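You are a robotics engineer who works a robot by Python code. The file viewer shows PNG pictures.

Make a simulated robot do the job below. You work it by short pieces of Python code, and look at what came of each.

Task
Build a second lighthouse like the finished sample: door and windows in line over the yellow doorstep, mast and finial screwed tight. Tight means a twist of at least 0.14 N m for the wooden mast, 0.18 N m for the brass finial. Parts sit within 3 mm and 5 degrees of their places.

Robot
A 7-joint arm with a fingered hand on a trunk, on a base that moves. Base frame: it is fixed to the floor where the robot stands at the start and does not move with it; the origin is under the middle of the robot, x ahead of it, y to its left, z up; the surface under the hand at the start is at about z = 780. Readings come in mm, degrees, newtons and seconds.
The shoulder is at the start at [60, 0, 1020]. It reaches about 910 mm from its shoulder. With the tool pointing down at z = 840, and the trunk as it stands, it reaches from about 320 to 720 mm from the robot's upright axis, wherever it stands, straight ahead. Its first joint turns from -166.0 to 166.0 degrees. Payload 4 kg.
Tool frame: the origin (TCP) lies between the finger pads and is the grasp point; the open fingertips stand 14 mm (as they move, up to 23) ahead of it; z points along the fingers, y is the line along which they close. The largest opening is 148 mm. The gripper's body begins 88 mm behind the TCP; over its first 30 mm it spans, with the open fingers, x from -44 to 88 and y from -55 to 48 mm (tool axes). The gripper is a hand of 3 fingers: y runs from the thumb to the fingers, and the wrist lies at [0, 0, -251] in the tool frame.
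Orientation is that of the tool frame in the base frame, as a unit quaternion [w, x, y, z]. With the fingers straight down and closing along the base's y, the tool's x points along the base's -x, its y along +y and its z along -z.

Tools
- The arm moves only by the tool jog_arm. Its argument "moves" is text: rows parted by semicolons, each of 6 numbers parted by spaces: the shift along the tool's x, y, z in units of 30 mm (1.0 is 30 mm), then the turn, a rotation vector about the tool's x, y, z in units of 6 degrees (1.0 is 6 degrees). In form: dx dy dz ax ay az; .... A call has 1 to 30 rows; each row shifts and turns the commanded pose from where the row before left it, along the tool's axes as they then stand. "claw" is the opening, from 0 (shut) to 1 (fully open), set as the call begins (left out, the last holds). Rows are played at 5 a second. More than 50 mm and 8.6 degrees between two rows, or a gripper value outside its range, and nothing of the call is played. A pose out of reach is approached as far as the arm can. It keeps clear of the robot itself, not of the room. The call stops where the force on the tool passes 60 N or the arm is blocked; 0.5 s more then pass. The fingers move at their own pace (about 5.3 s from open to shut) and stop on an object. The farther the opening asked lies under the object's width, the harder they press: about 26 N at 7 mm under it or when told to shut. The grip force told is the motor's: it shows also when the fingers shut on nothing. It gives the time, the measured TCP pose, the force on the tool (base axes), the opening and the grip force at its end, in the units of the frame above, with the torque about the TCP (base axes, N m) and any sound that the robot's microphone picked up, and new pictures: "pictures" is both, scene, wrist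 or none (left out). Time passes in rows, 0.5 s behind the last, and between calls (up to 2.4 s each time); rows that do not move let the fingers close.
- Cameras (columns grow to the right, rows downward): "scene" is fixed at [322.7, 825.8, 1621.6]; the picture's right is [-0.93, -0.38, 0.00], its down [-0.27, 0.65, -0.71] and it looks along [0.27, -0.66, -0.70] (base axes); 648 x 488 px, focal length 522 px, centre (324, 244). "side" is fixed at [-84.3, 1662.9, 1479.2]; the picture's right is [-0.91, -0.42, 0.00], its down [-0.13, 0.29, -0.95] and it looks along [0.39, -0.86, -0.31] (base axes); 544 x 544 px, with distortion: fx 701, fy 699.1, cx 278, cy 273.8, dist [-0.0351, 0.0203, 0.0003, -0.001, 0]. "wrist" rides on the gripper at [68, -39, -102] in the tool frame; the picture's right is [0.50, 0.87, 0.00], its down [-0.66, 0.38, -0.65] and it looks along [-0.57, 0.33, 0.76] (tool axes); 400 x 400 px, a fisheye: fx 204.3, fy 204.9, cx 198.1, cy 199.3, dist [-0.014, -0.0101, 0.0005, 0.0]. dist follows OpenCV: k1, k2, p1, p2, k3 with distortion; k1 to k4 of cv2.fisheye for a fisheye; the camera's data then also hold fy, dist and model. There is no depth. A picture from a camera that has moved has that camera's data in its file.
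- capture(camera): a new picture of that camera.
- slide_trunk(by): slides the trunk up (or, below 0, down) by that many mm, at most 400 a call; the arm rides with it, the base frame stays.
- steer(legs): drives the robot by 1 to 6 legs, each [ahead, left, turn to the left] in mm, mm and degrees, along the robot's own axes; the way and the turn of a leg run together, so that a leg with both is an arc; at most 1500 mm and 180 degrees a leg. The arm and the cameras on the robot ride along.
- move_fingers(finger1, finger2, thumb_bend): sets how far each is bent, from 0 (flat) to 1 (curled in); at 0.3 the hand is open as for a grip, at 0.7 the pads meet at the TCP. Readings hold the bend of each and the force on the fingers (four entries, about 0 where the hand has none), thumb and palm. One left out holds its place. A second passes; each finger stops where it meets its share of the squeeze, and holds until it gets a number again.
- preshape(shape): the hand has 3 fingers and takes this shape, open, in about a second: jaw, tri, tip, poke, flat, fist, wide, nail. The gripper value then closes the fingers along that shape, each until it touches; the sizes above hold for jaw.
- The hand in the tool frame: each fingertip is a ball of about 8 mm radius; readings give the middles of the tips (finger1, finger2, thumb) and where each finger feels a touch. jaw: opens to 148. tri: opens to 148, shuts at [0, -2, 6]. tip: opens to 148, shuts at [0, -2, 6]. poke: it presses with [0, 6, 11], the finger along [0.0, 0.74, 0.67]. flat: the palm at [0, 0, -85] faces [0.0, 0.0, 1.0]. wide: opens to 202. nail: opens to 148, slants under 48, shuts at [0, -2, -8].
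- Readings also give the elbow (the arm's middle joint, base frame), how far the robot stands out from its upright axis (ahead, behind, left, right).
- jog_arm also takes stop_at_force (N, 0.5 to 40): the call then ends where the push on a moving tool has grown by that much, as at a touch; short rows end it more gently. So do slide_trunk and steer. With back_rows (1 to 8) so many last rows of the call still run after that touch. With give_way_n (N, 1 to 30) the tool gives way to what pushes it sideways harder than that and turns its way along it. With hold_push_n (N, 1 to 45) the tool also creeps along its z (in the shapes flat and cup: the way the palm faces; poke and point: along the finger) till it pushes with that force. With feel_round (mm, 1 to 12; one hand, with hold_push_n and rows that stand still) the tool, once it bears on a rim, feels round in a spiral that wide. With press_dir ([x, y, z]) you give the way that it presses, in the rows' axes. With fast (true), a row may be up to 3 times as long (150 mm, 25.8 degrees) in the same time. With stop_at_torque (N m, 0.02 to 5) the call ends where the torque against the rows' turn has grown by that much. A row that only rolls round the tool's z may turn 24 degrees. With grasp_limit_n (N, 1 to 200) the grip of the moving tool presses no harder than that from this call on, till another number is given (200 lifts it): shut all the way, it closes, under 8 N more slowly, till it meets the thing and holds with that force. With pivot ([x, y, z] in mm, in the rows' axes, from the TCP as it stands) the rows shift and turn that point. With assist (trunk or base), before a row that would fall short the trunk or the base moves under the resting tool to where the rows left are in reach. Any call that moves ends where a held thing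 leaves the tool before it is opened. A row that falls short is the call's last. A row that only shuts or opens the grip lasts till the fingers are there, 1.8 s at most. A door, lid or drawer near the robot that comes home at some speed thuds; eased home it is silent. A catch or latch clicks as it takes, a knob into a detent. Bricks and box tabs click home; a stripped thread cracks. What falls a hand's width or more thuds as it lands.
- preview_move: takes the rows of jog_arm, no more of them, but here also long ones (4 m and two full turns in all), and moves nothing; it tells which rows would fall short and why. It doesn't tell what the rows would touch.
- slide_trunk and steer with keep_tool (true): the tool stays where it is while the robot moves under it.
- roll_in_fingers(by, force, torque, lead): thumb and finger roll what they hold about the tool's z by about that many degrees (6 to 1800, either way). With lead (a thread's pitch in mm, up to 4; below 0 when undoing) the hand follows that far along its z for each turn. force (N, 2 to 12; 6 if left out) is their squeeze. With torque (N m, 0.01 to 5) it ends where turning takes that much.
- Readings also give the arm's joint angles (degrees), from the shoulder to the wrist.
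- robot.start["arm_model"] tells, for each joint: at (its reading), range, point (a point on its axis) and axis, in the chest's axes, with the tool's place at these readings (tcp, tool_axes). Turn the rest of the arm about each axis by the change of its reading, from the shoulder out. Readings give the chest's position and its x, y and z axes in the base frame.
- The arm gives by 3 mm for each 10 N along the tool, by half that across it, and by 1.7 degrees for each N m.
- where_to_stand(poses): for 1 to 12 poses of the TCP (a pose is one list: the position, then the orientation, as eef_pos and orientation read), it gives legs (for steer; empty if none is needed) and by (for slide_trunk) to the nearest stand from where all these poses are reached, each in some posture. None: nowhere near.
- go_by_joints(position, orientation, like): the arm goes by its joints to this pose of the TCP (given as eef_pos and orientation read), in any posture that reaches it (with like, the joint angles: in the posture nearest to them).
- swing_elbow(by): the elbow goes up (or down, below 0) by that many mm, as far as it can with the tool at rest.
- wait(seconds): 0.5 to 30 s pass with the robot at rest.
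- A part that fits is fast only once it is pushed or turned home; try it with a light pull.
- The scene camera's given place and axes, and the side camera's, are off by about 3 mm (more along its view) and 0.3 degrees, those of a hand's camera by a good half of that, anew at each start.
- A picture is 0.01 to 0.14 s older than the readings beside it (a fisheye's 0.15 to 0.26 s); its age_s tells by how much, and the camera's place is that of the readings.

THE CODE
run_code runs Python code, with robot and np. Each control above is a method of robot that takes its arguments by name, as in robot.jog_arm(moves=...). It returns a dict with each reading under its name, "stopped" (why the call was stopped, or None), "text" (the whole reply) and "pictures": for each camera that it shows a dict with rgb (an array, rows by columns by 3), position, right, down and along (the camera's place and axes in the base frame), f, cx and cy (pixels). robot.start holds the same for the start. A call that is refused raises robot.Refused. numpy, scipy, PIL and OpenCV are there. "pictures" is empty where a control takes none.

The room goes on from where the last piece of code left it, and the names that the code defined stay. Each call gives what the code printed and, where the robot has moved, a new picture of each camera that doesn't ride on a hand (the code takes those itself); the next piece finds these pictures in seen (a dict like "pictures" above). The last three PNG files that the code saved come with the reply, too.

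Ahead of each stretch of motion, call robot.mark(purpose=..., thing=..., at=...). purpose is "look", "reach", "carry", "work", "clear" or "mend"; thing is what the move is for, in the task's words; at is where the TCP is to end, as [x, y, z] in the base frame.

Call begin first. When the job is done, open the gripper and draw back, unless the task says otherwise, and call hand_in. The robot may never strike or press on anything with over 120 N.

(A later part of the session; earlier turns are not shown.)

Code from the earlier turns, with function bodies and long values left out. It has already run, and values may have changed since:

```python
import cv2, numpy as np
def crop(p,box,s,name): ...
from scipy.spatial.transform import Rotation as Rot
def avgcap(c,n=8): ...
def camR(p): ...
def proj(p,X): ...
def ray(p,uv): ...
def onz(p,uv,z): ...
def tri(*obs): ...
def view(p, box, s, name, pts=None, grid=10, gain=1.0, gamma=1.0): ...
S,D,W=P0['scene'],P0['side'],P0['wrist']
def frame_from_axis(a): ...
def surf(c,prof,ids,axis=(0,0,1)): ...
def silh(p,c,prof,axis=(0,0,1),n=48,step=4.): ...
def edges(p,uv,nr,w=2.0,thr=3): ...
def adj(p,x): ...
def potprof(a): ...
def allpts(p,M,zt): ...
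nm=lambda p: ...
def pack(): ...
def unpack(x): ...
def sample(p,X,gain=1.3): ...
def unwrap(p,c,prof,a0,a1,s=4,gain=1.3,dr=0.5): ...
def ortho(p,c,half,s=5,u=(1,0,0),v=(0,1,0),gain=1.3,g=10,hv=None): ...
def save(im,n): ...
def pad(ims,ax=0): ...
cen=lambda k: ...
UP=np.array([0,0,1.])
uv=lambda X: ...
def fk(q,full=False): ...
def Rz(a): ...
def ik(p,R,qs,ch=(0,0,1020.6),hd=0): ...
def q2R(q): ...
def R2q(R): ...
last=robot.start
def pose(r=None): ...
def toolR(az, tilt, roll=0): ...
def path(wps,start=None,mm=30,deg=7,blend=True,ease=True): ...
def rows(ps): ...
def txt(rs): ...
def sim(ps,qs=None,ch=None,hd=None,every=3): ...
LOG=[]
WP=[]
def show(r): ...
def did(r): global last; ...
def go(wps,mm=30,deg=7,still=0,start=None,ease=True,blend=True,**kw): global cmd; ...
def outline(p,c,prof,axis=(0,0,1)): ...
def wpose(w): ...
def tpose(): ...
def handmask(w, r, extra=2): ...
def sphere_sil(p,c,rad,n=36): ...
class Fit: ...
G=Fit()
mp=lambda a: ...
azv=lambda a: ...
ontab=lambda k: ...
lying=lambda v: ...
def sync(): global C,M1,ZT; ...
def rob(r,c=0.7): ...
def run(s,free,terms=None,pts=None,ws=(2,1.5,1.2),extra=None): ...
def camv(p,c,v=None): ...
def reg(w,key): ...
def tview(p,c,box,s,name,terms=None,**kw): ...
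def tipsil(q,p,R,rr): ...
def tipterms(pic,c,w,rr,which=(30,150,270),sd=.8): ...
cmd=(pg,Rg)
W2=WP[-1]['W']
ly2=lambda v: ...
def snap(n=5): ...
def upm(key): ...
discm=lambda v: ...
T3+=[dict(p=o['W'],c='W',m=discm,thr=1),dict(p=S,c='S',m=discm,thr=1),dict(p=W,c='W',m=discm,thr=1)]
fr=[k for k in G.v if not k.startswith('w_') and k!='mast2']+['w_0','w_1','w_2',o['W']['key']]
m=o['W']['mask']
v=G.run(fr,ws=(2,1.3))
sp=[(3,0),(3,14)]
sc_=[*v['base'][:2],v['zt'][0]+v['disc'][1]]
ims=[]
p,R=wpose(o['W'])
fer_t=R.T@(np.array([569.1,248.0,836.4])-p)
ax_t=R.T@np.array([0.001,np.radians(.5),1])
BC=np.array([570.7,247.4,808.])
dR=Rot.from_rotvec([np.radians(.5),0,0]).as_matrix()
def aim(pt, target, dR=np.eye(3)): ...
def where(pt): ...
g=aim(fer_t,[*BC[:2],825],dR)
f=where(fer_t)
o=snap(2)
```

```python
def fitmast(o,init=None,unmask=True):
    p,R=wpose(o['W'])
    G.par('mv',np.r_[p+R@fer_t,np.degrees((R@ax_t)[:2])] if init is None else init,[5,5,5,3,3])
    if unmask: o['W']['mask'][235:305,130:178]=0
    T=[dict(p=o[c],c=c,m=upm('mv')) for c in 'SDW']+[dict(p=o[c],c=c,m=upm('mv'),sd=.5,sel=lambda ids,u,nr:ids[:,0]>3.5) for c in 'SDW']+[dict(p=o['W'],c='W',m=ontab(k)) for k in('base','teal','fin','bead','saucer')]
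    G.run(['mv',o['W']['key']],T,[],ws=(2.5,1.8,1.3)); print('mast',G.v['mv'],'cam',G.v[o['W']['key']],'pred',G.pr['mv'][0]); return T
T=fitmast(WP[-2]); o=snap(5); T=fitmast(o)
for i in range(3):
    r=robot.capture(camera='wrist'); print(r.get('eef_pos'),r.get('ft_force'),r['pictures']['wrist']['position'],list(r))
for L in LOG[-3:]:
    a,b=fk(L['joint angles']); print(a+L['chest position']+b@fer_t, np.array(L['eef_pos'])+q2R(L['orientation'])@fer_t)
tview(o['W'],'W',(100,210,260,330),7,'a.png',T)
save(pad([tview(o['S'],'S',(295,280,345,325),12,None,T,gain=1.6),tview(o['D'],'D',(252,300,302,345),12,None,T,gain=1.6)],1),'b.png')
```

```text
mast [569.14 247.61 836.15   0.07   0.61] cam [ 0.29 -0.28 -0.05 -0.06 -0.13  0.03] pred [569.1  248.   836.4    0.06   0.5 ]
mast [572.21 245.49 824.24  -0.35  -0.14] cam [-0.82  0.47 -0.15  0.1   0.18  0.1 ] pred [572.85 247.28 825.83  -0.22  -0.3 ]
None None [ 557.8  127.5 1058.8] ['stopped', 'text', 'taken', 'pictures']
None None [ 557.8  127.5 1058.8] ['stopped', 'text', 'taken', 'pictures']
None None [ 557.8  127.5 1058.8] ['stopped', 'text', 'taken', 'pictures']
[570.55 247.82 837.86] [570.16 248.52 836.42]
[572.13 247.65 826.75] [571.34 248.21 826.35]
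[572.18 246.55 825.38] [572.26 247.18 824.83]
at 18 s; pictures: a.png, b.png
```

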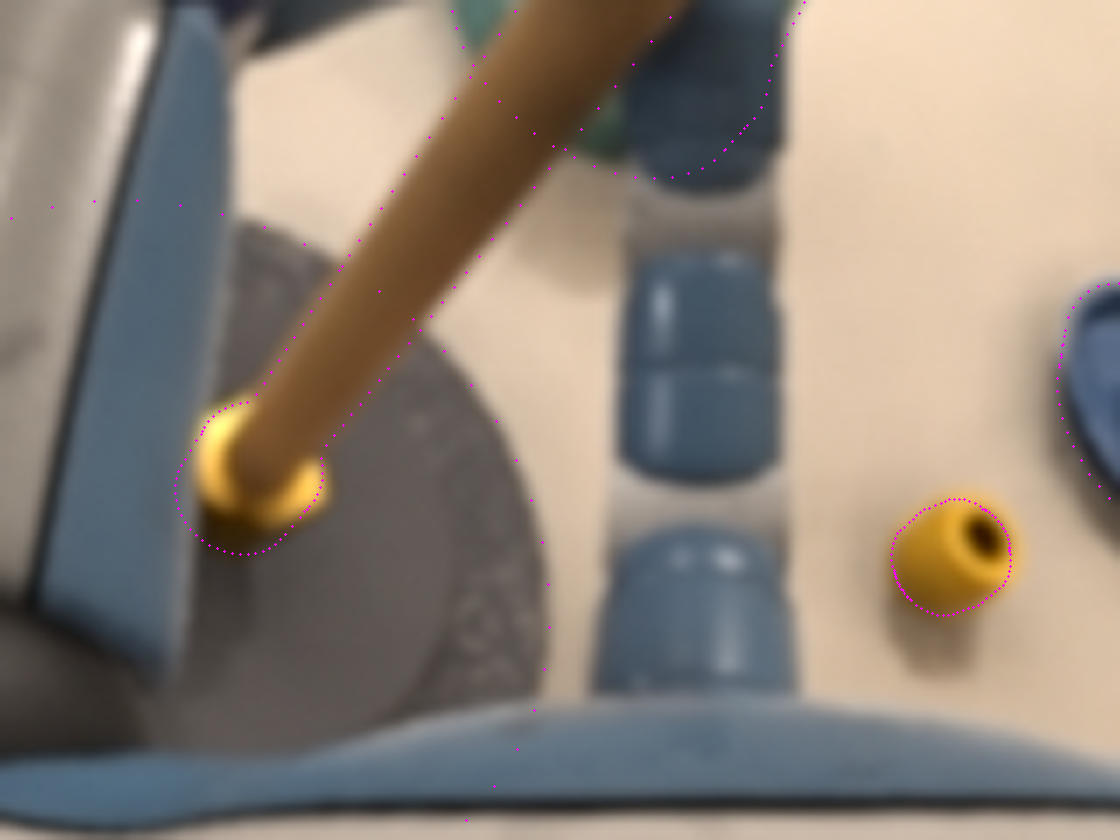

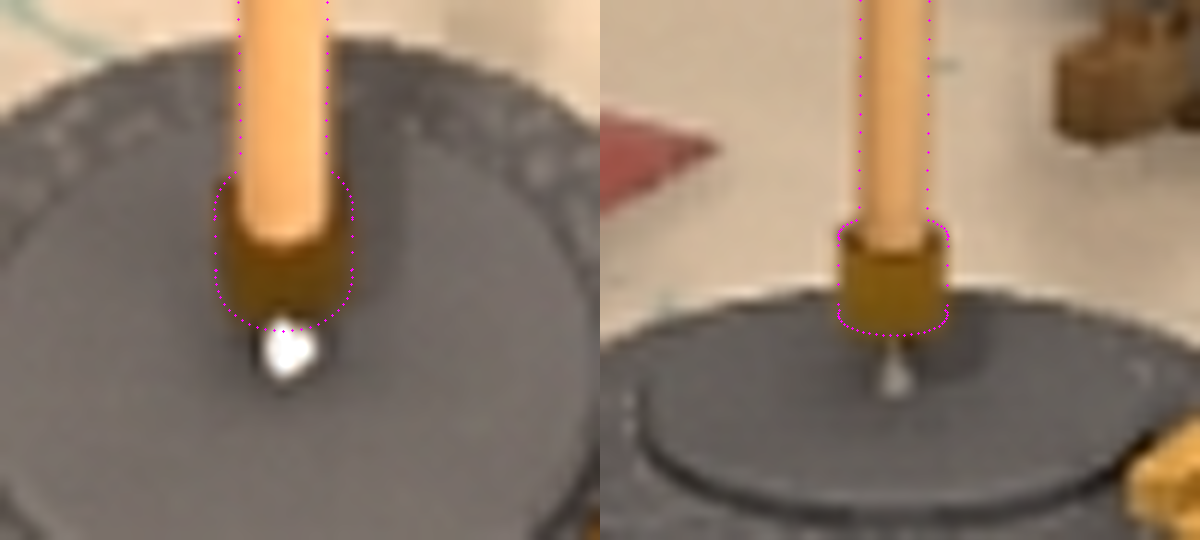

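```python
def tpose(r=None,w=None):
    r=r or last; a,b=wpose(w or robot.capture(camera='wrist')['pictures']['wrist']); c,d=pose(r)
    e,f=fk(r['joint angles']); Rc=np.array(r['chest axes']).T; e=Rc@e+r['chest position']; f=Rc@f
    return (a+c+e)/3,Rot.from_matrix([b,d,f]).mean().as_matrix()
def rel(d,dR=np.eye(3)): return (cmd[0]+np.array(d,float),dR@cmd[1])
cmd=tpose()
r=go([rel([-.7,.6,.6]),rel([-1.5,1.2,.3]),rel([-1.5,1.2,-16])],mm=1.2,ease=False,blend=False,stop_at_force=3); print(where(fer_t))
o=snap(4); T=fitmast(o)
save(pad([tview(o['S'],'S',(295,280,345,325),12,None,T,gain=1.6),tview(o['D'],'D',(252,300,302,345),12,None,T,gain=1.6)],1),'b.png')
```

```text
stop: stopped in row 5: the force on the tool changed by as much as was asked; the commanded pose now lies on the row's line, as far along as the tool got | t 19.8 pos [567.2, 238.7, 991.4] q [0.562, -0.427, -0.56, -0.434] F [-0.5, 0.2, 2.4] T [-0.01, -0.02, -0.01] open 19.1 grip 21.9
  bend [0.58, 0.58, 0.7] ff [10.9, 10.8, 0.0, 0.0, 21.7, 0.0] tips [[25.2, 17.3, 5.8], [-23.2, 17.4, 6.2], [0.9, -7.6, 6.4]] J [5.9, 57.6, 9.5, 73.4, 74.1, 97.2, -40.8] chest [-0.0, -0.4, 1020.5]
   {'touch': [[24.2, 11.3, 6.3], [-24.0, 10.7, 6.1], [0.3, -2.0, 5.8]], "joints allow a turn about the tool's z of": [210.0, -130.0], 'stopped in row 5': "the force on the tool changed by as much as was asked; the commanded pose now lies on the row's line, as far along as the tool got"}
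[570.41 248.4  825.44]
mast [570.93 245.81 824.16  -0.49   0.33] cam [-0.2   0.78  0.38  0.16  0.03  0.07] pred [569.96 248.14 826.02  -0.18  -0.16]
at 20 s; pictures: scene, side, b.png
```

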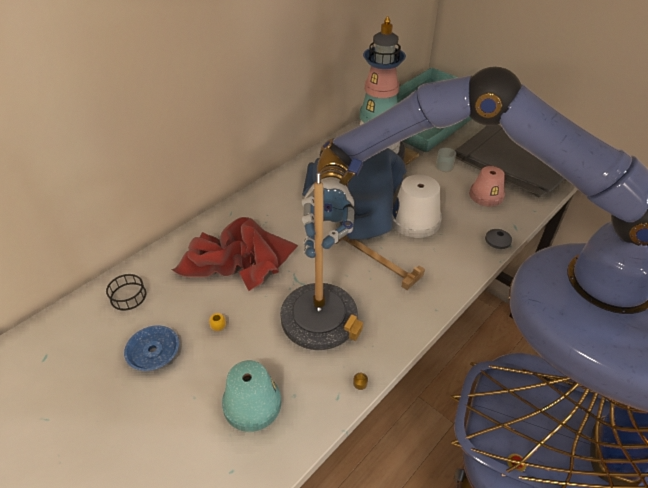

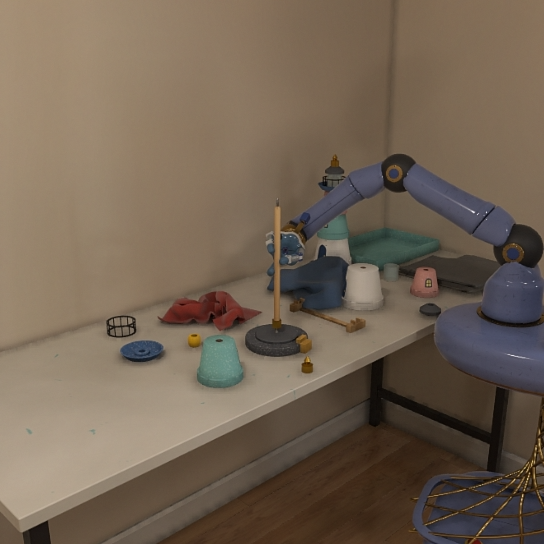

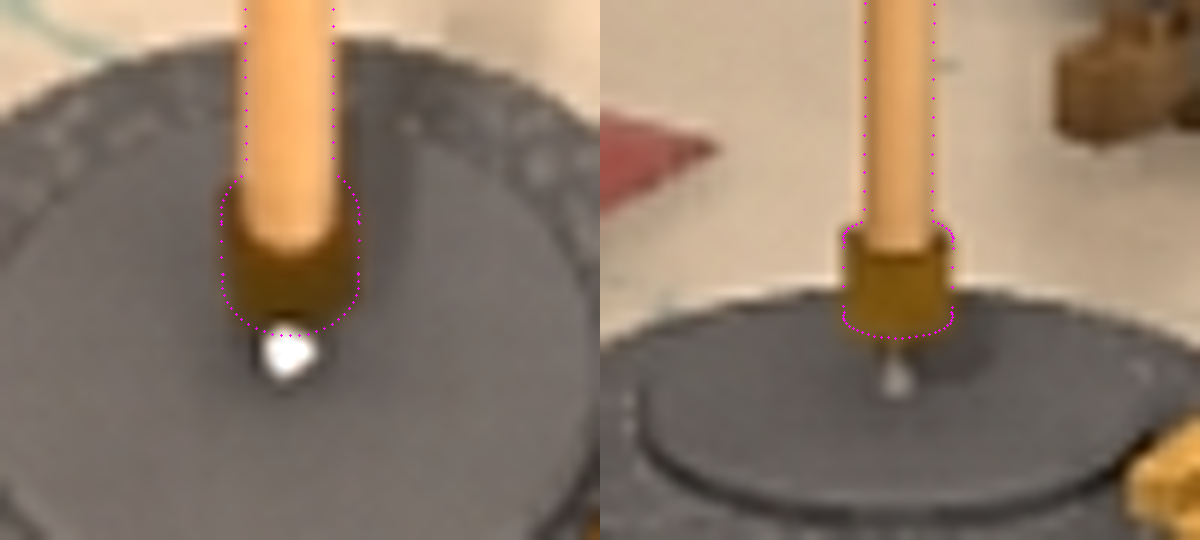

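```python
print(fer_t,ax_t)
def about(start,pt_t,ang):
    p,R=start; c=p+R@pt_t; Rn=Rz(ang)@R; return (c-Rn@pt_t,Rn)
cmd=tpose()
wps=[about(cmd,fer_t,-a) for a in np.arange(5,36,5)]
robot.mark(purpose='work',thing='wooden mast',at=[float(x) for x in wps[-1][0]])
r=go(wps,deg=4,hold_push_n=4,press_dir=[-1,0,0],still=2); print(r['text']); print(where(fer_t))
o=snap(4); T=fitmast(o)
tview(o['W'],'W',(40,150,300,330),4,'a.png',T)
save(pad([tview(o['S'],'S',(295,280,345,325),12,None,T,gain=1.6),tview(o['D'],'D',(252,300,302,345),12,None,T,gain=1.6)],1),'b.png')
```

```text
[-166.57    5.03    7.32] [1.   0.   0.01]
stop: None | t 22.4 pos [560.7, 242.5, 990.5] q [-0.407, 0.578, 0.404, 0.581] F [0.0, -0.2, 2.5] T [0.02, -0.02, 0.02] open 19.1 grip 21.8
  bend [0.58, 0.58, 0.7] ff [10.7, 11.3, 0.0, 0.0, 21.9, 0.1] tips [[24.9, 15.7, 5.4], [-23.2, 17.4, 6.2], [0.9, -7.6, 6.4]] J [9.8, 39.1, 13.0, 114.9, 105.3, 74.4, -66.8] chest [-0.1, -0.4, 1020.5]
   {'mean force': [-0.44, -0.34, 3.35], 'touch': [[24.7, 10.7, 5.9], [-24.0, 12.0, 6.4], [0.4, -1.7, 6.2]], "joints allow a turn about the tool's z of": [240.0, -110.0]}
  err [-1.   0.3 -1.4] [ 0.    0.45 -0.16]
time_s: 22.4
eef_pos: [560.7, 242.5, 990.5]
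orientation: [-0.407, 0.578, 0.404, 0.581]
ft_force: [0.0, -0.2, 2.5]
mean force: [-0.44, -0.34, 3.35]
torque: [0.02, -0.02, 0.02]
opening: 19.1
finger_force: 21.8
shape: fingers
bend: [0.58, 0.58, 0.7]
finger forces: [10.7, 11.3, 0.0, 0.0, 21.9, 0.1]
fingertips: [[24.9, 15.7, 5.4], [-23.2, 17.4, 6.2], [0.9, -7.6, 6.4]]
touch: [[24.7, 10.7, 5.9], [-24.0, 12.0, 6.4], [0.4, -1.7, 6.2]]
joint angles: [9.8, 39.1, 13.0, 114.9, 105.3, 74.4, -66.8]
elbow: [297.4, -33.8, 1260.8]
joints allow a turn about the tool's z of: [240.0, -110.0]
trunk travel left (down, up): [-455.0, 135.0]
robot x, y, heading: [-0.1, 2.0, 0.2]
stands out: [595.0, 285.0, 328.0, 261.0]
chest position: [-0.1, -0.4, 1020.5]
chest axes: [[1.0, 0.0, 0.0001], [0.0, 1.0, 0.0], [-0.0001, 0.0, 1.0]]
[567.95 248.85 824.8 ]
mast [568.46 246.18 823.51  -0.46   0.46] cam [ 0.19  0.97  0.05  0.19 -0.07  0.12] pred [567.26 249.44 825.32   0.14  -0.05]
at 22 s; pictures: scene, side, a.png, b.png
```

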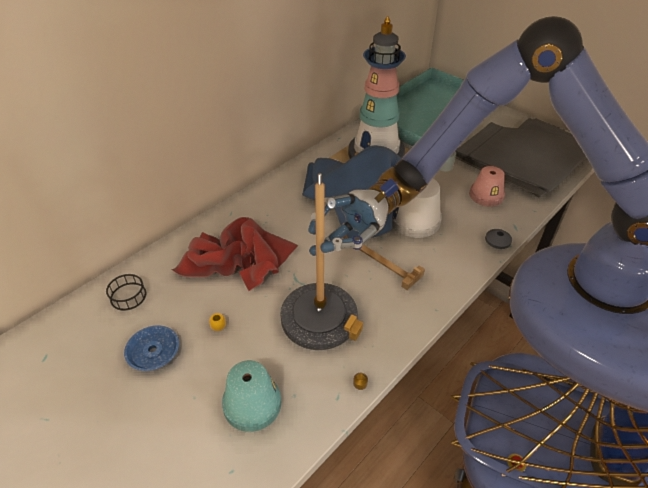

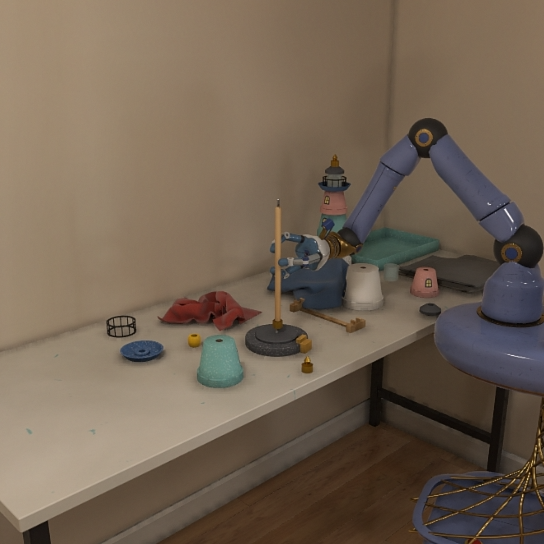

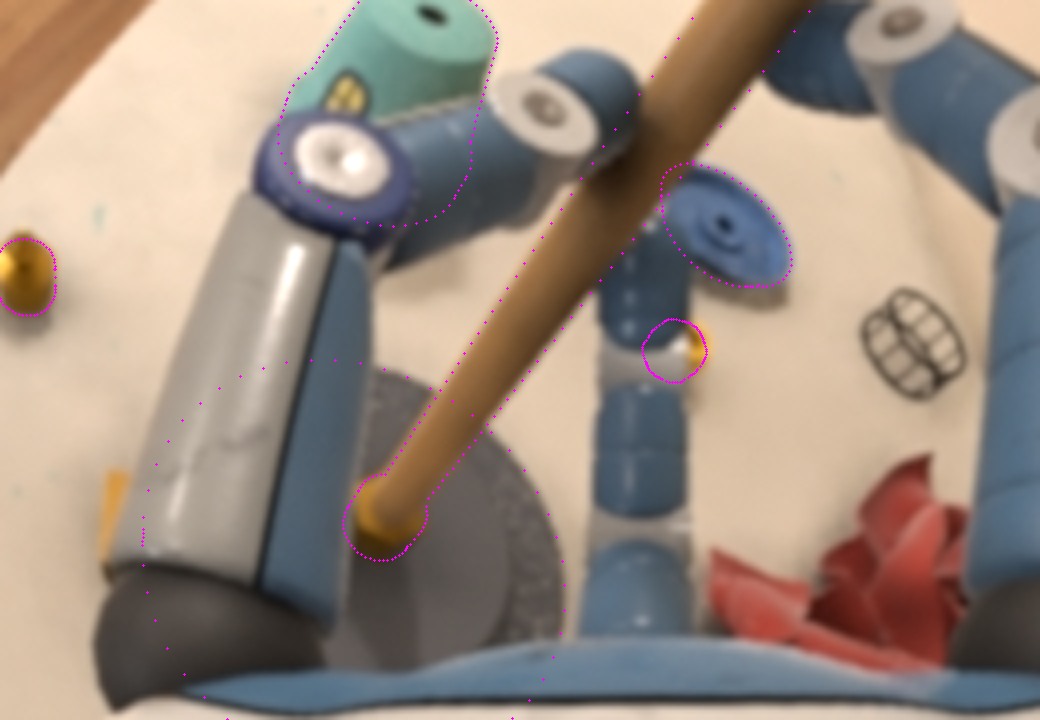

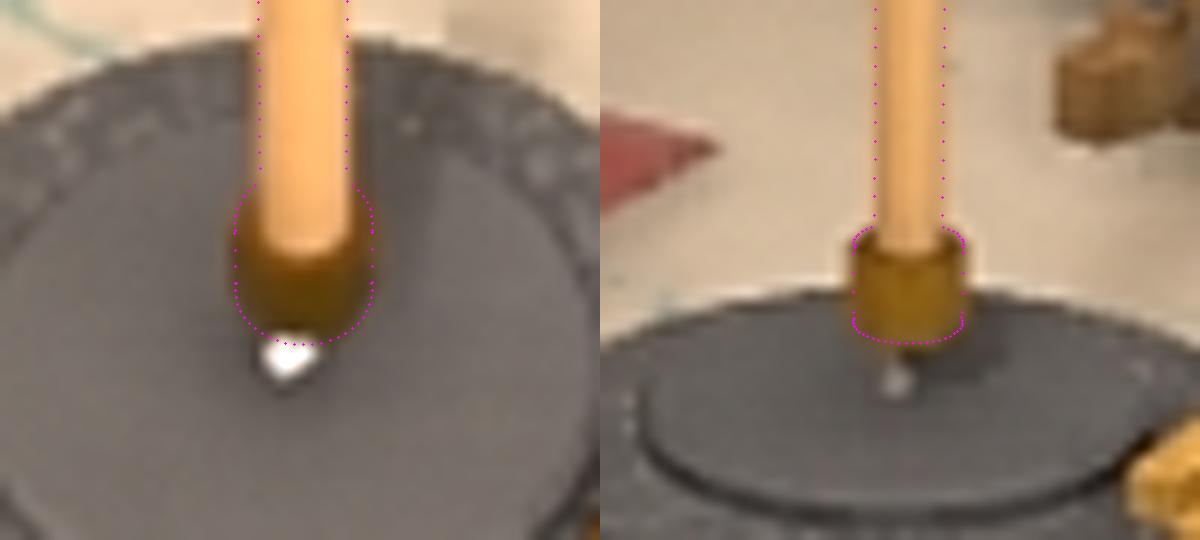

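```python
cmd=tpose(); z_before=cmd[0][2]
robot.mark(purpose='carry',thing='wooden mast',at=[float(x) for x in cmd[0]+[2.2,1.6,-6]])
r=go([rel([1.8,1.7,0])],mm=.6,ease=False,hold_push_n=4,press_dir=[-1,0,0],still=4); print(where(fer_t))
o=snap(4); T=fitmast(o)
save(pad([tview(o['S'],'S',(295,280,345,325),12,None,T,gain=1.6),tview(o['D'],'D',(252,300,302,345),12,None,T,gain=1.6)],1),'b.png')
```

```text
stop: None | t 24.4 pos [562.8, 243.4, 991.1] q [-0.408, 0.578, 0.404, 0.581] F [-0.1, 0.7, 2.0] T [-0.02, 0.02, 0.05] open 19.1 grip 21.7
  bend [0.58, 0.59, 0.7] ff [10.9, 10.9, 0.0, 0.0, 22.0, 0.1] tips [[24.9, 15.7, 5.4], [-23.2, 17.4, 6.2], [0.9, -7.6, 6.4]] J [9.7, 39.2, 13.0, 114.5, 105.3, 74.2, -66.6] chest [-0.0, -0.4, 1020.5]
   {'mean force': [-0.22, -0.2, 3.64], 'touch': [[24.8, 11.7, 6.1], [-23.4, 10.5, 6.0], [-0.1, -1.7, 5.3]], "joints allow a turn about the tool's z of": [240.0, -110.0]}
  err [ 0.5 -0.9 -0.2] [ 0.05  0.07 -0.02]
[570.15 249.58 825.05]
mast [568.74 245.95 823.49  -0.1    0.73] cam [-0.52  0.83 -0.43  0.17  0.02  0.06] pred [569.69 250.25 825.25   0.22  -0.07]
at 24 s; pictures: scene, side, b.png
```

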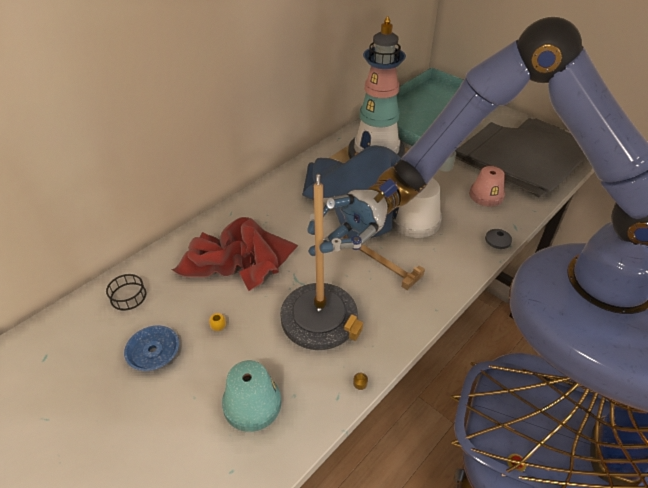

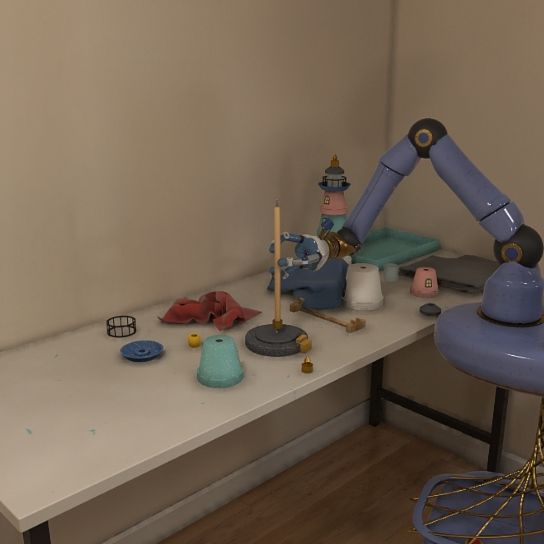

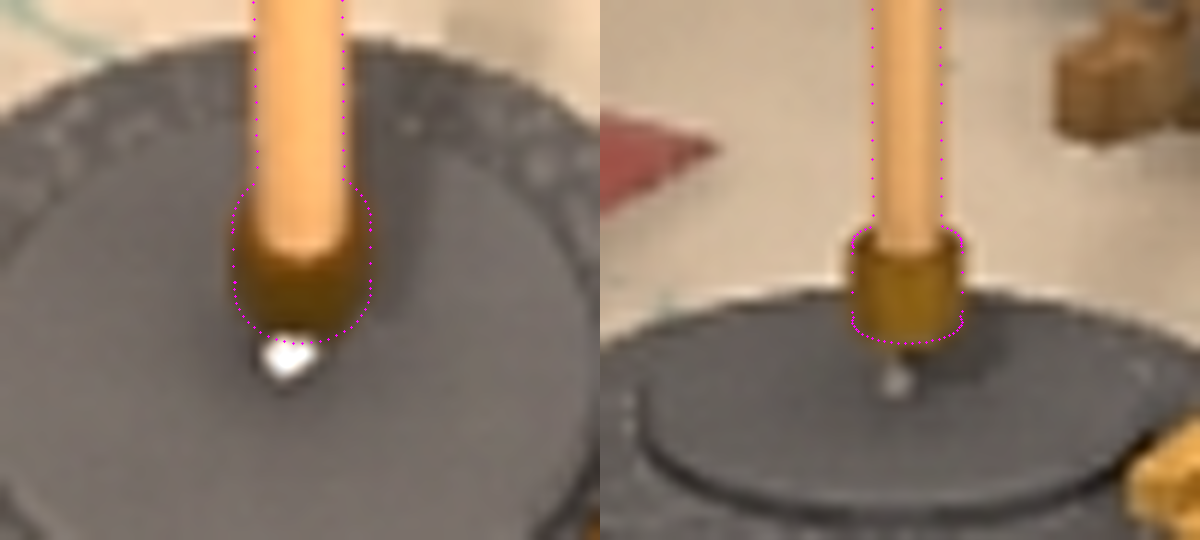

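```python
cmd=tpose()
r=go([rel([0,0,2.5])]); print(where(fer_t))
o=snap(4); T=fitmast(o)
save(pad([tview(o['S'],'S',(295,280,345,325),12,None,T,gain=1.6),tview(o['D'],'D',(252,300,302,345),12,None,T,gain=1.6)],1),'b.png')
```

```text
stop: None | t 24.9 pos [562.9, 242.8, 992.2] q [-0.406, 0.579, 0.404, 0.58] F [-0.6, 0.0, -0.4] T [0.0, 0.03, -0.02] open 19.0 grip 21.6
  bend [0.58, 0.58, 0.7] ff [10.8, 10.9, 0.1, 0.0, 21.8, 0.1] tips [[24.9, 15.7, 5.4], [-23.2, 17.4, 6.2], [0.9, -7.6, 6.4]] J [9.7, 39.0, 13.0, 114.6, 105.2, 74.2, -66.3] chest [0.1, -0.3, 1020.4]
   {'touch': [[25.4, 11.6, 6.2], [-23.9, 10.8, 6.3], [-0.1, -2.2, 6.1]], "joints allow a turn about the tool's z of": [240.0, -110.0]}
  err [ 0.1 -0.6 -1.9] [-0.18  0.08 -0.19]
[569.8  248.87 826.18]
mast [569.05 245.89 824.06  -0.09   0.59] cam [-0.68  0.91  0.04  0.2   0.08  0.07] pred [569.86 249.06 826.85   0.23   0.05]
at 25 s; pictures: scene, side, b.png
```

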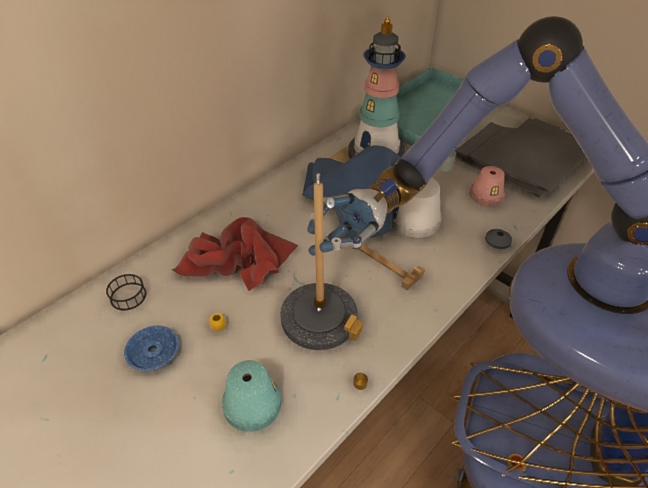

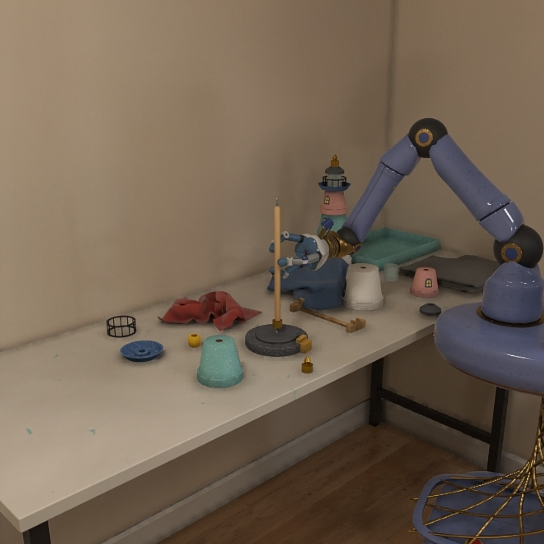

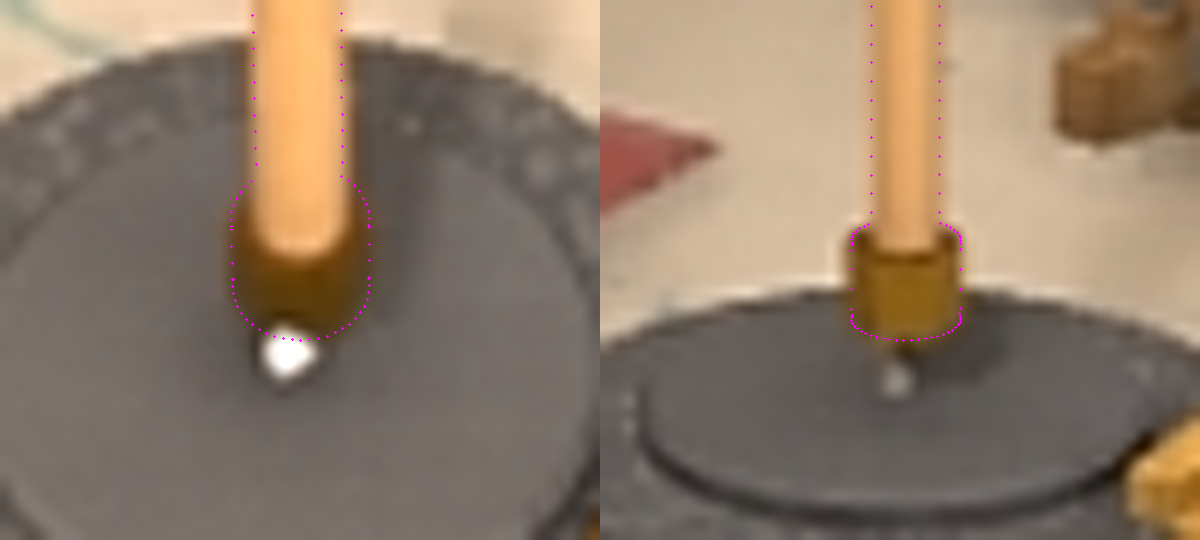

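```python
r=go([rel([0.3,0,1.2]),rel([1.7,0.2,1.2],Rot.from_rotvec([np.radians(.55),0,0]).as_matrix())],mm=1.5,ease=False,blend=False); print(where(fer_t))
o=snap(4); T=fitmast(o)
save(pad([tview(o['S'],'S',(295,280,345,325),12,None,T,gain=1.6),tview(o['D'],'D',(252,300,302,345),12,None,T,gain=1.6)],1),'b.png')
```

```text
stop: None | t 25.7 pos [566.0, 245.4, 994.0] q [-0.407, 0.575, 0.405, 0.583] F [-0.6, 0.7, -0.1] T [0.02, 0.0, 0.01] open 19.0 grip 21.6
  bend [0.58, 0.58, 0.7] ff [10.7, 11.0, 0.0, 0.1, 21.8, 0.0] tips [[24.9, 15.7, 5.4], [-23.2, 17.4, 6.2], [0.9, -7.6, 6.4]] J [9.6, 39.2, 13.1, 114.0, 105.3, 74.3, -66.5] chest [0.3, -0.3, 1020.5]
   {'touch': [[25.3, 10.8, 6.4], [-23.9, 11.4, 6.3], [0.3, -1.7, 5.9]], "joints allow a turn about the tool's z of": [240.0, -110.0]}
  err [ 1.5  1.8 -1.3] [-0.41 -0.38 -0.02]
[573.91 251.43 827.71]
mast [571.95 248.27 826.18  -0.39   0.29] cam [-0.35  0.59 -1.12  0.19  0.21  0.1 ] pred [573.32 251.53 827.33  -0.15  -0.24]
at 26 s; pictures: scene, side, b.png
```

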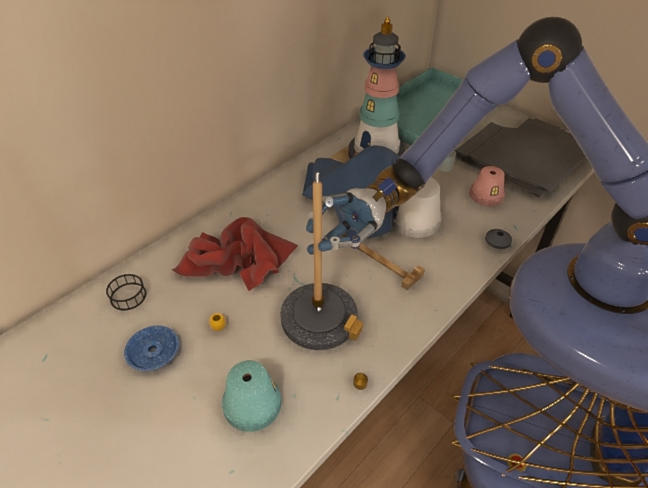

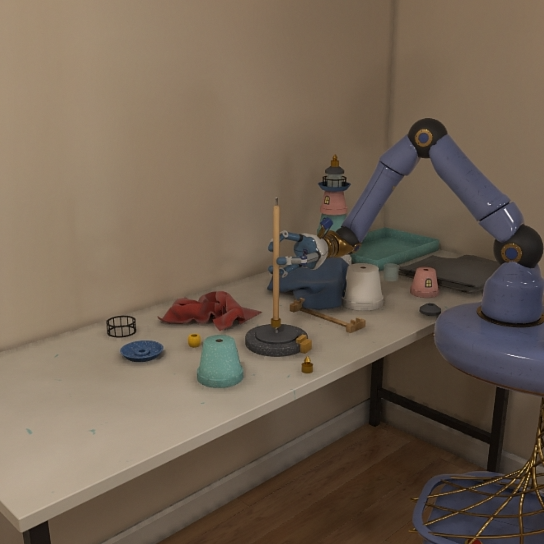

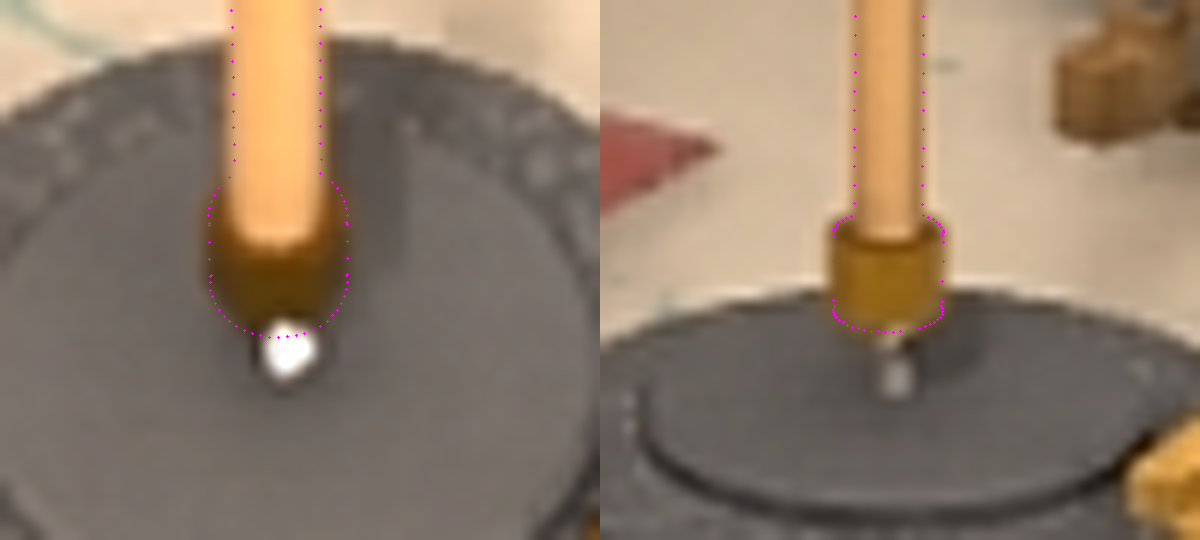

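```python
r=go([rel([-1.0,-.6,-.6]),rel([-1.0,-.6,-18])],mm=1.2,ease=False,blend=False,stop_at_force=3); print(where(fer_t))
o=snap(4); T=fitmast(o,np.r_[where(fer_t)+[-1.5,-3,-1.5],-.3,.3])
save(pad([tview(o['S'],'S',(295,280,345,325),12,None,T,gain=1.6),tview(o['D'],'D',(252,300,302,345),12,None,T,gain=1.6)],1),'b.png')
```

```text
stop: stopped in row 12: the force on the tool changed by as much as was asked; the commanded pose now lies on the row's line, as far along as the tool got | t 28.6 pos [565.1, 243.1, 982.2] q [-0.407, 0.575, 0.404, 0.583] F [3.6, 0.3, -0.6] T [-0.03, 0.04, -0.01] open 19.1 grip 21.6
  bend [0.58, 0.58, 0.7] ff [11.8, 10.8, 0.1, 0.0, 20.3, 0.0] tips [[24.8, 16.8, 6.2], [-23.2, 17.4, 6.2], [0.9, -7.6, 6.4]] J [9.7, 40.8, 13.0, 114.1, 105.4, 74.7, -68.0] chest [0.4, -0.2, 1020.5]
   {'touch': [[24.8, 12.1, 7.1], [-23.9, 11.1, 6.6], [0.2, -1.8, 5.6]], "joints allow a turn about the tool's z of": [240.0, -110.0], 'stopped in row 12': "the force on the tool changed by as much as was asked; the commanded pose now lies on the row's line, as far along as the tool got"}
[572.86 249.94 816.19]
mast [570.6  247.42 814.46  -0.1    0.19] cam [-0.54  0.68 -0.39  0.18  0.04  0.02] pred [571.36 246.94 814.69  -0.3    0.3 ]
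at 29 s; pictures: scene, side, b.png
```

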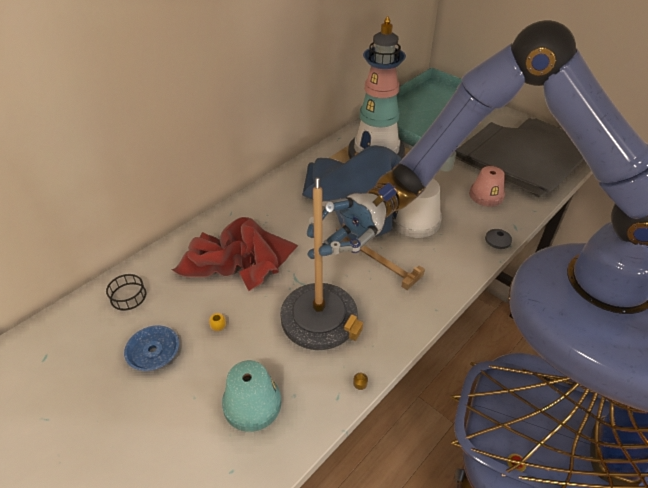

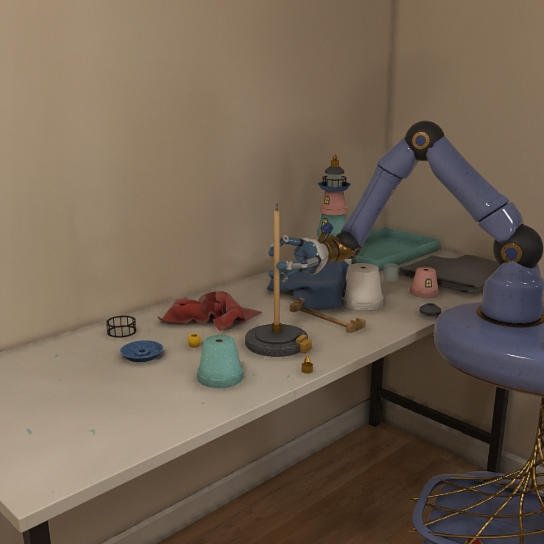

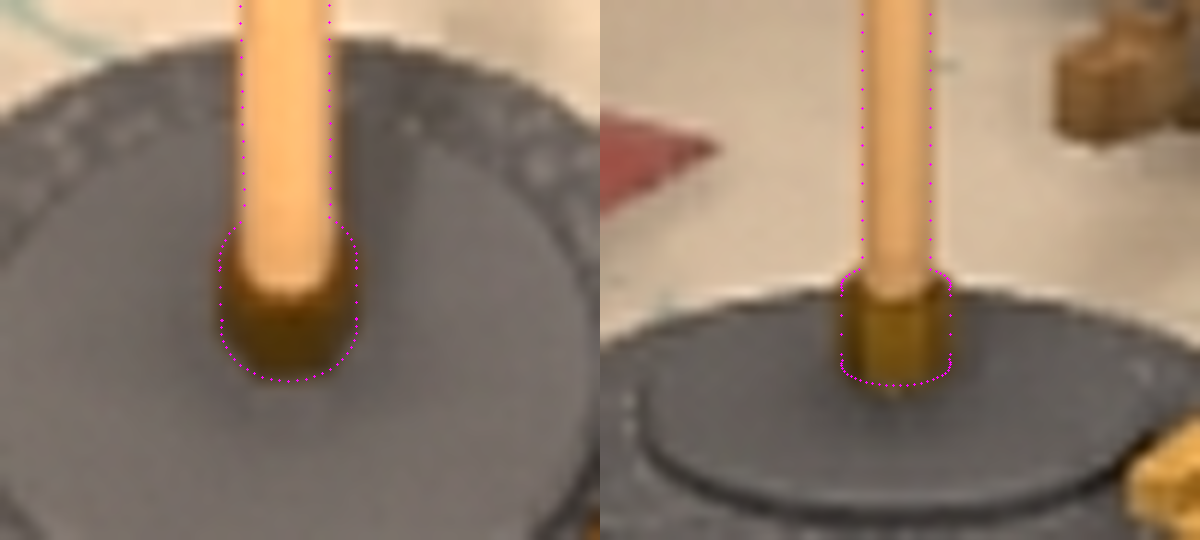

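```python
cmd=tpose(); piv=np.array([0,4.8,6.2]); st=(cmd[0]+[0.9,0,0],cmd[1])
wps=[(about(st,piv,-a)[0]-UP*a/35*0.8,about(st,piv,-a)[1]) for a in np.arange(5,36,5)]
print(robot.preview_move(moves=txt(rows(path(wps,start=cmd,deg=5))))['text'])
robot.mark(purpose='work',thing='wooden mast',at=[float(x) for x in wps[-1][0]])
r=go(wps,deg=5,stop_at_force=9); print(where(piv))
o=snap(4); T=fitmast(o,np.r_[570.6,247.4,814,0,0])
save(pad([tview(o['S'],'S',(275,270,365,355),7,None,T,gain=1.6),tview(o['D'],'D',(252,300,302,345),12,None,T,gain=1.6)],1),'b.png')
```

```text
every row is in reach
fingertips at the last pose, as now bent (base frame): [[578.0, 237.0, 1007.0], [578.0, 238.0, 958.0], [564.0, 257.0, 982.0]]
stop: None | t 30.6 pos [563.6, 247.1, 982.8] q [-0.213, 0.671, 0.209, 0.679] F [2.9, -0.7, 2.0] T [0.03, 0.02, 0.01] open 19.1 grip 21.2
  bend [0.58, 0.58, 0.7] ff [11.4, 10.9, 0.1, 0.1, 20.9, 0.1] tips [[24.8, 16.8, 6.2], [-23.2, 17.4, 6.2], [0.9, -7.6, 6.4]] J [-0.6, 33.7, 20.4, 135.4, 162.7, 75.4, -96.9] chest [0.2, -0.3, 1020.5]
   {'touch': [[24.9, 11.2, 6.1], [-24.2, 10.7, 6.4], [1.1, -1.3, 5.9]], "joints allow a turn about the tool's z of": [320.0, -90.0]}
  err [-0.5 -0.6  1. ] [ 0.29  0.13 -0.36]
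[571.6  247.16 983.  ]
mast [569.9  248.65 814.99  -0.06   0.21] cam [-0.54  1.04 -1.27  0.06  0.31  0.4 ] pred [570.6 247.4 814.    0.    0. ]
at 31 s; pictures: scene, side, b.png
```

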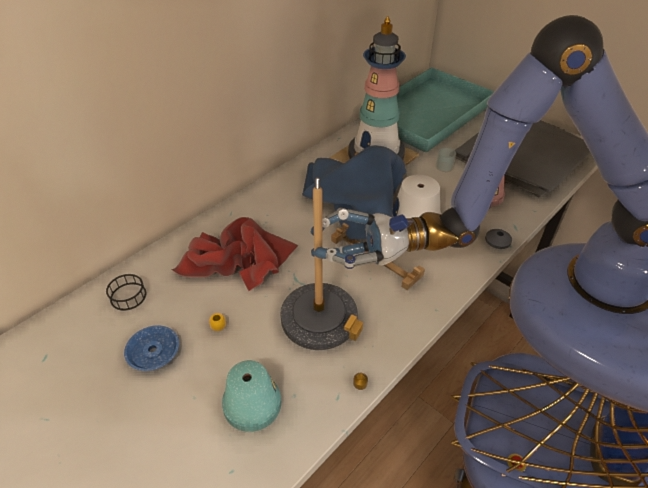

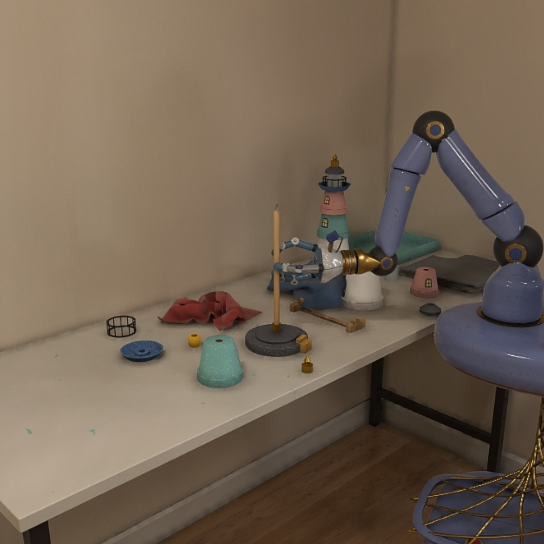

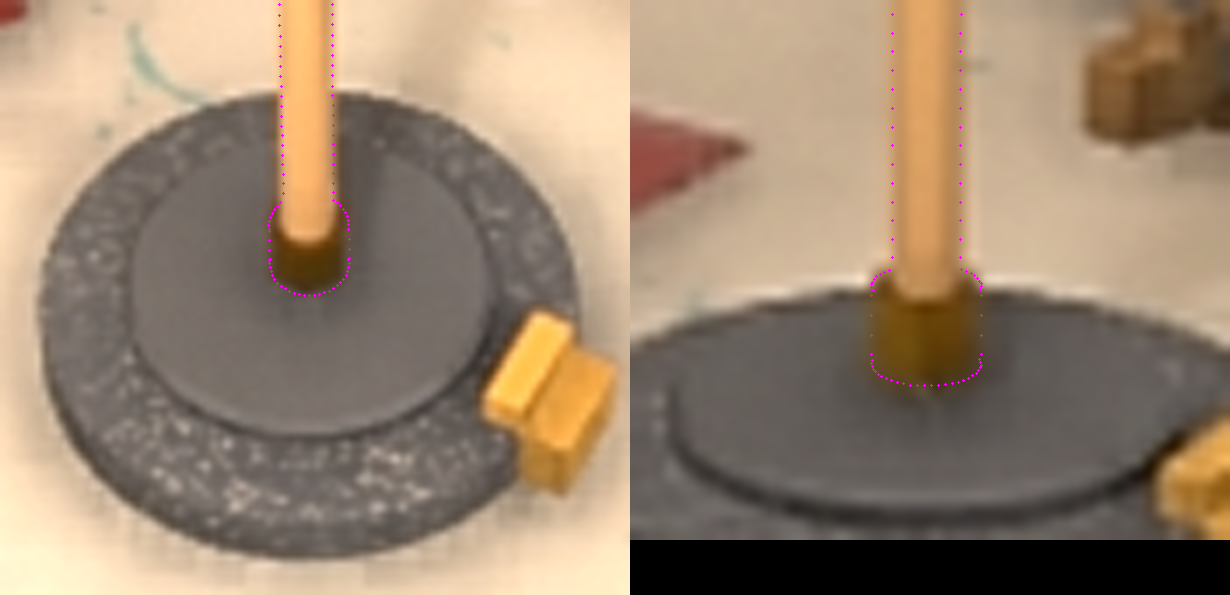

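```python
cmd=tpose(); MC=np.array([570.7,247.5])
R=cmd[1]; pa=np.r_[MC,cmd[0][2]+10]-R@np.array([0,-8,8])
robot.mark(purpose='reach',thing='wooden mast',at=[570.7,247.5,1098.])
rs=[np.zeros(6)]*2+rows(path([(pa,R)],start=cmd,mm=6))
r=did(robot.jog_arm(moves=txt(rs),claw=0.38)); cmd=(pa,R)
o=snap(3); T=fitmast(o,np.r_[570.6,247.4,814,0,0],unmask=False)
tview(o['W'],'W',(0,0,400,400),2.5,'a.png',T)
st=(pa+UP*125,R)
def around(R,z,off=(0,-8,8)): return (np.r_[MC,z]-R@np.array(off,float),R)
ps=path([around(toolR(75,45),1118),around(toolR(110,0),1110,(0,0,6))],start=st)
sim(ps,ch=np.array(last['chest position'])+UP*125,every=2)
```

```text
stop: None | t 33.7 pos [567.0, 236.9, 992.2] q [-0.214, 0.671, 0.21, 0.678] F [-0.5, 0.6, 0.0] T [0.02, 0.01, 0.02] open 56.3 grip 0.1
  bend [0.55, 0.55, 0.55] ff [0.0, 0.0, 0.0, 0.1, 0.0, 0.0] tips [[31.1, 18.0, 6.4], [-31.2, 17.6, 5.8], [-0.2, -35.6, 6.2]] J [0.9, 31.8, 19.9, 135.5, 160.7, 73.8, -95.0] chest [0.1, -0.3, 1020.5]
   {"joints allow a turn about the tool's z of": [320.0, -100.0]}
mast [570.78 247.27 814.28  -0.04   0.1 ] cam [-1.03  0.79 -0.63  0.16  0.17  0.08] pred [570.6 247.4 814.    0.    0. ]
0 [ 569.  236. 1118.] [  1.  32.  20. 135. 161.  74. -95.] 0.0 elbow [ 266.    9. 1414.]
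2 [ 571.  237. 1120.] [  4.  26.  18. 133. 149.  60. -88.] 0.0 elbow [ 240.   -1. 1433.]
4 [ 574.  237. 1122.] [  8.  22.  18. 126. 126.  45. -71.] 0.0 elbow [ 218.   -9. 1445.]
6 [ 576.  238. 1123.] [  7.  21.  16. 116.  94.  38. -44.] 0.0 elbow [ 214.   -8. 1447.]
8 [ 577.  239. 1124.] [  0.  23.  10. 104.  65.  44. -18.] 0.0 elbow [ 225.    5. 1441.]
10 [ 577.  240. 1124.] [-6. 26.  4. 91. 46. 54. -4.] 0.0 elbow [ 241.   23. 1431.]
12 [ 576.  242. 1123.] [-13.  29.   1.  82.  32.  61.   2.] 0.0 elbow [ 251.   44. 1422.]
14 [ 575.  244. 1121.] [-19.  33.  -2.  73.  21.  68.   5.] 0.0 elbow [ 261.   67. 1410.]
16 [ 573.  246. 1118.] [-24.  37.  -4.  65.  11.  76.   5.] 0.0 elbow [ 270.   93. 1395.]
18 [ 571.  248. 1116.] [-29.  40.  -6.  60.   4.  81.   4.] 0.0 elbow [ 274.  114. 1382.]
at 34 s; pictures: scene, side, a.png
```

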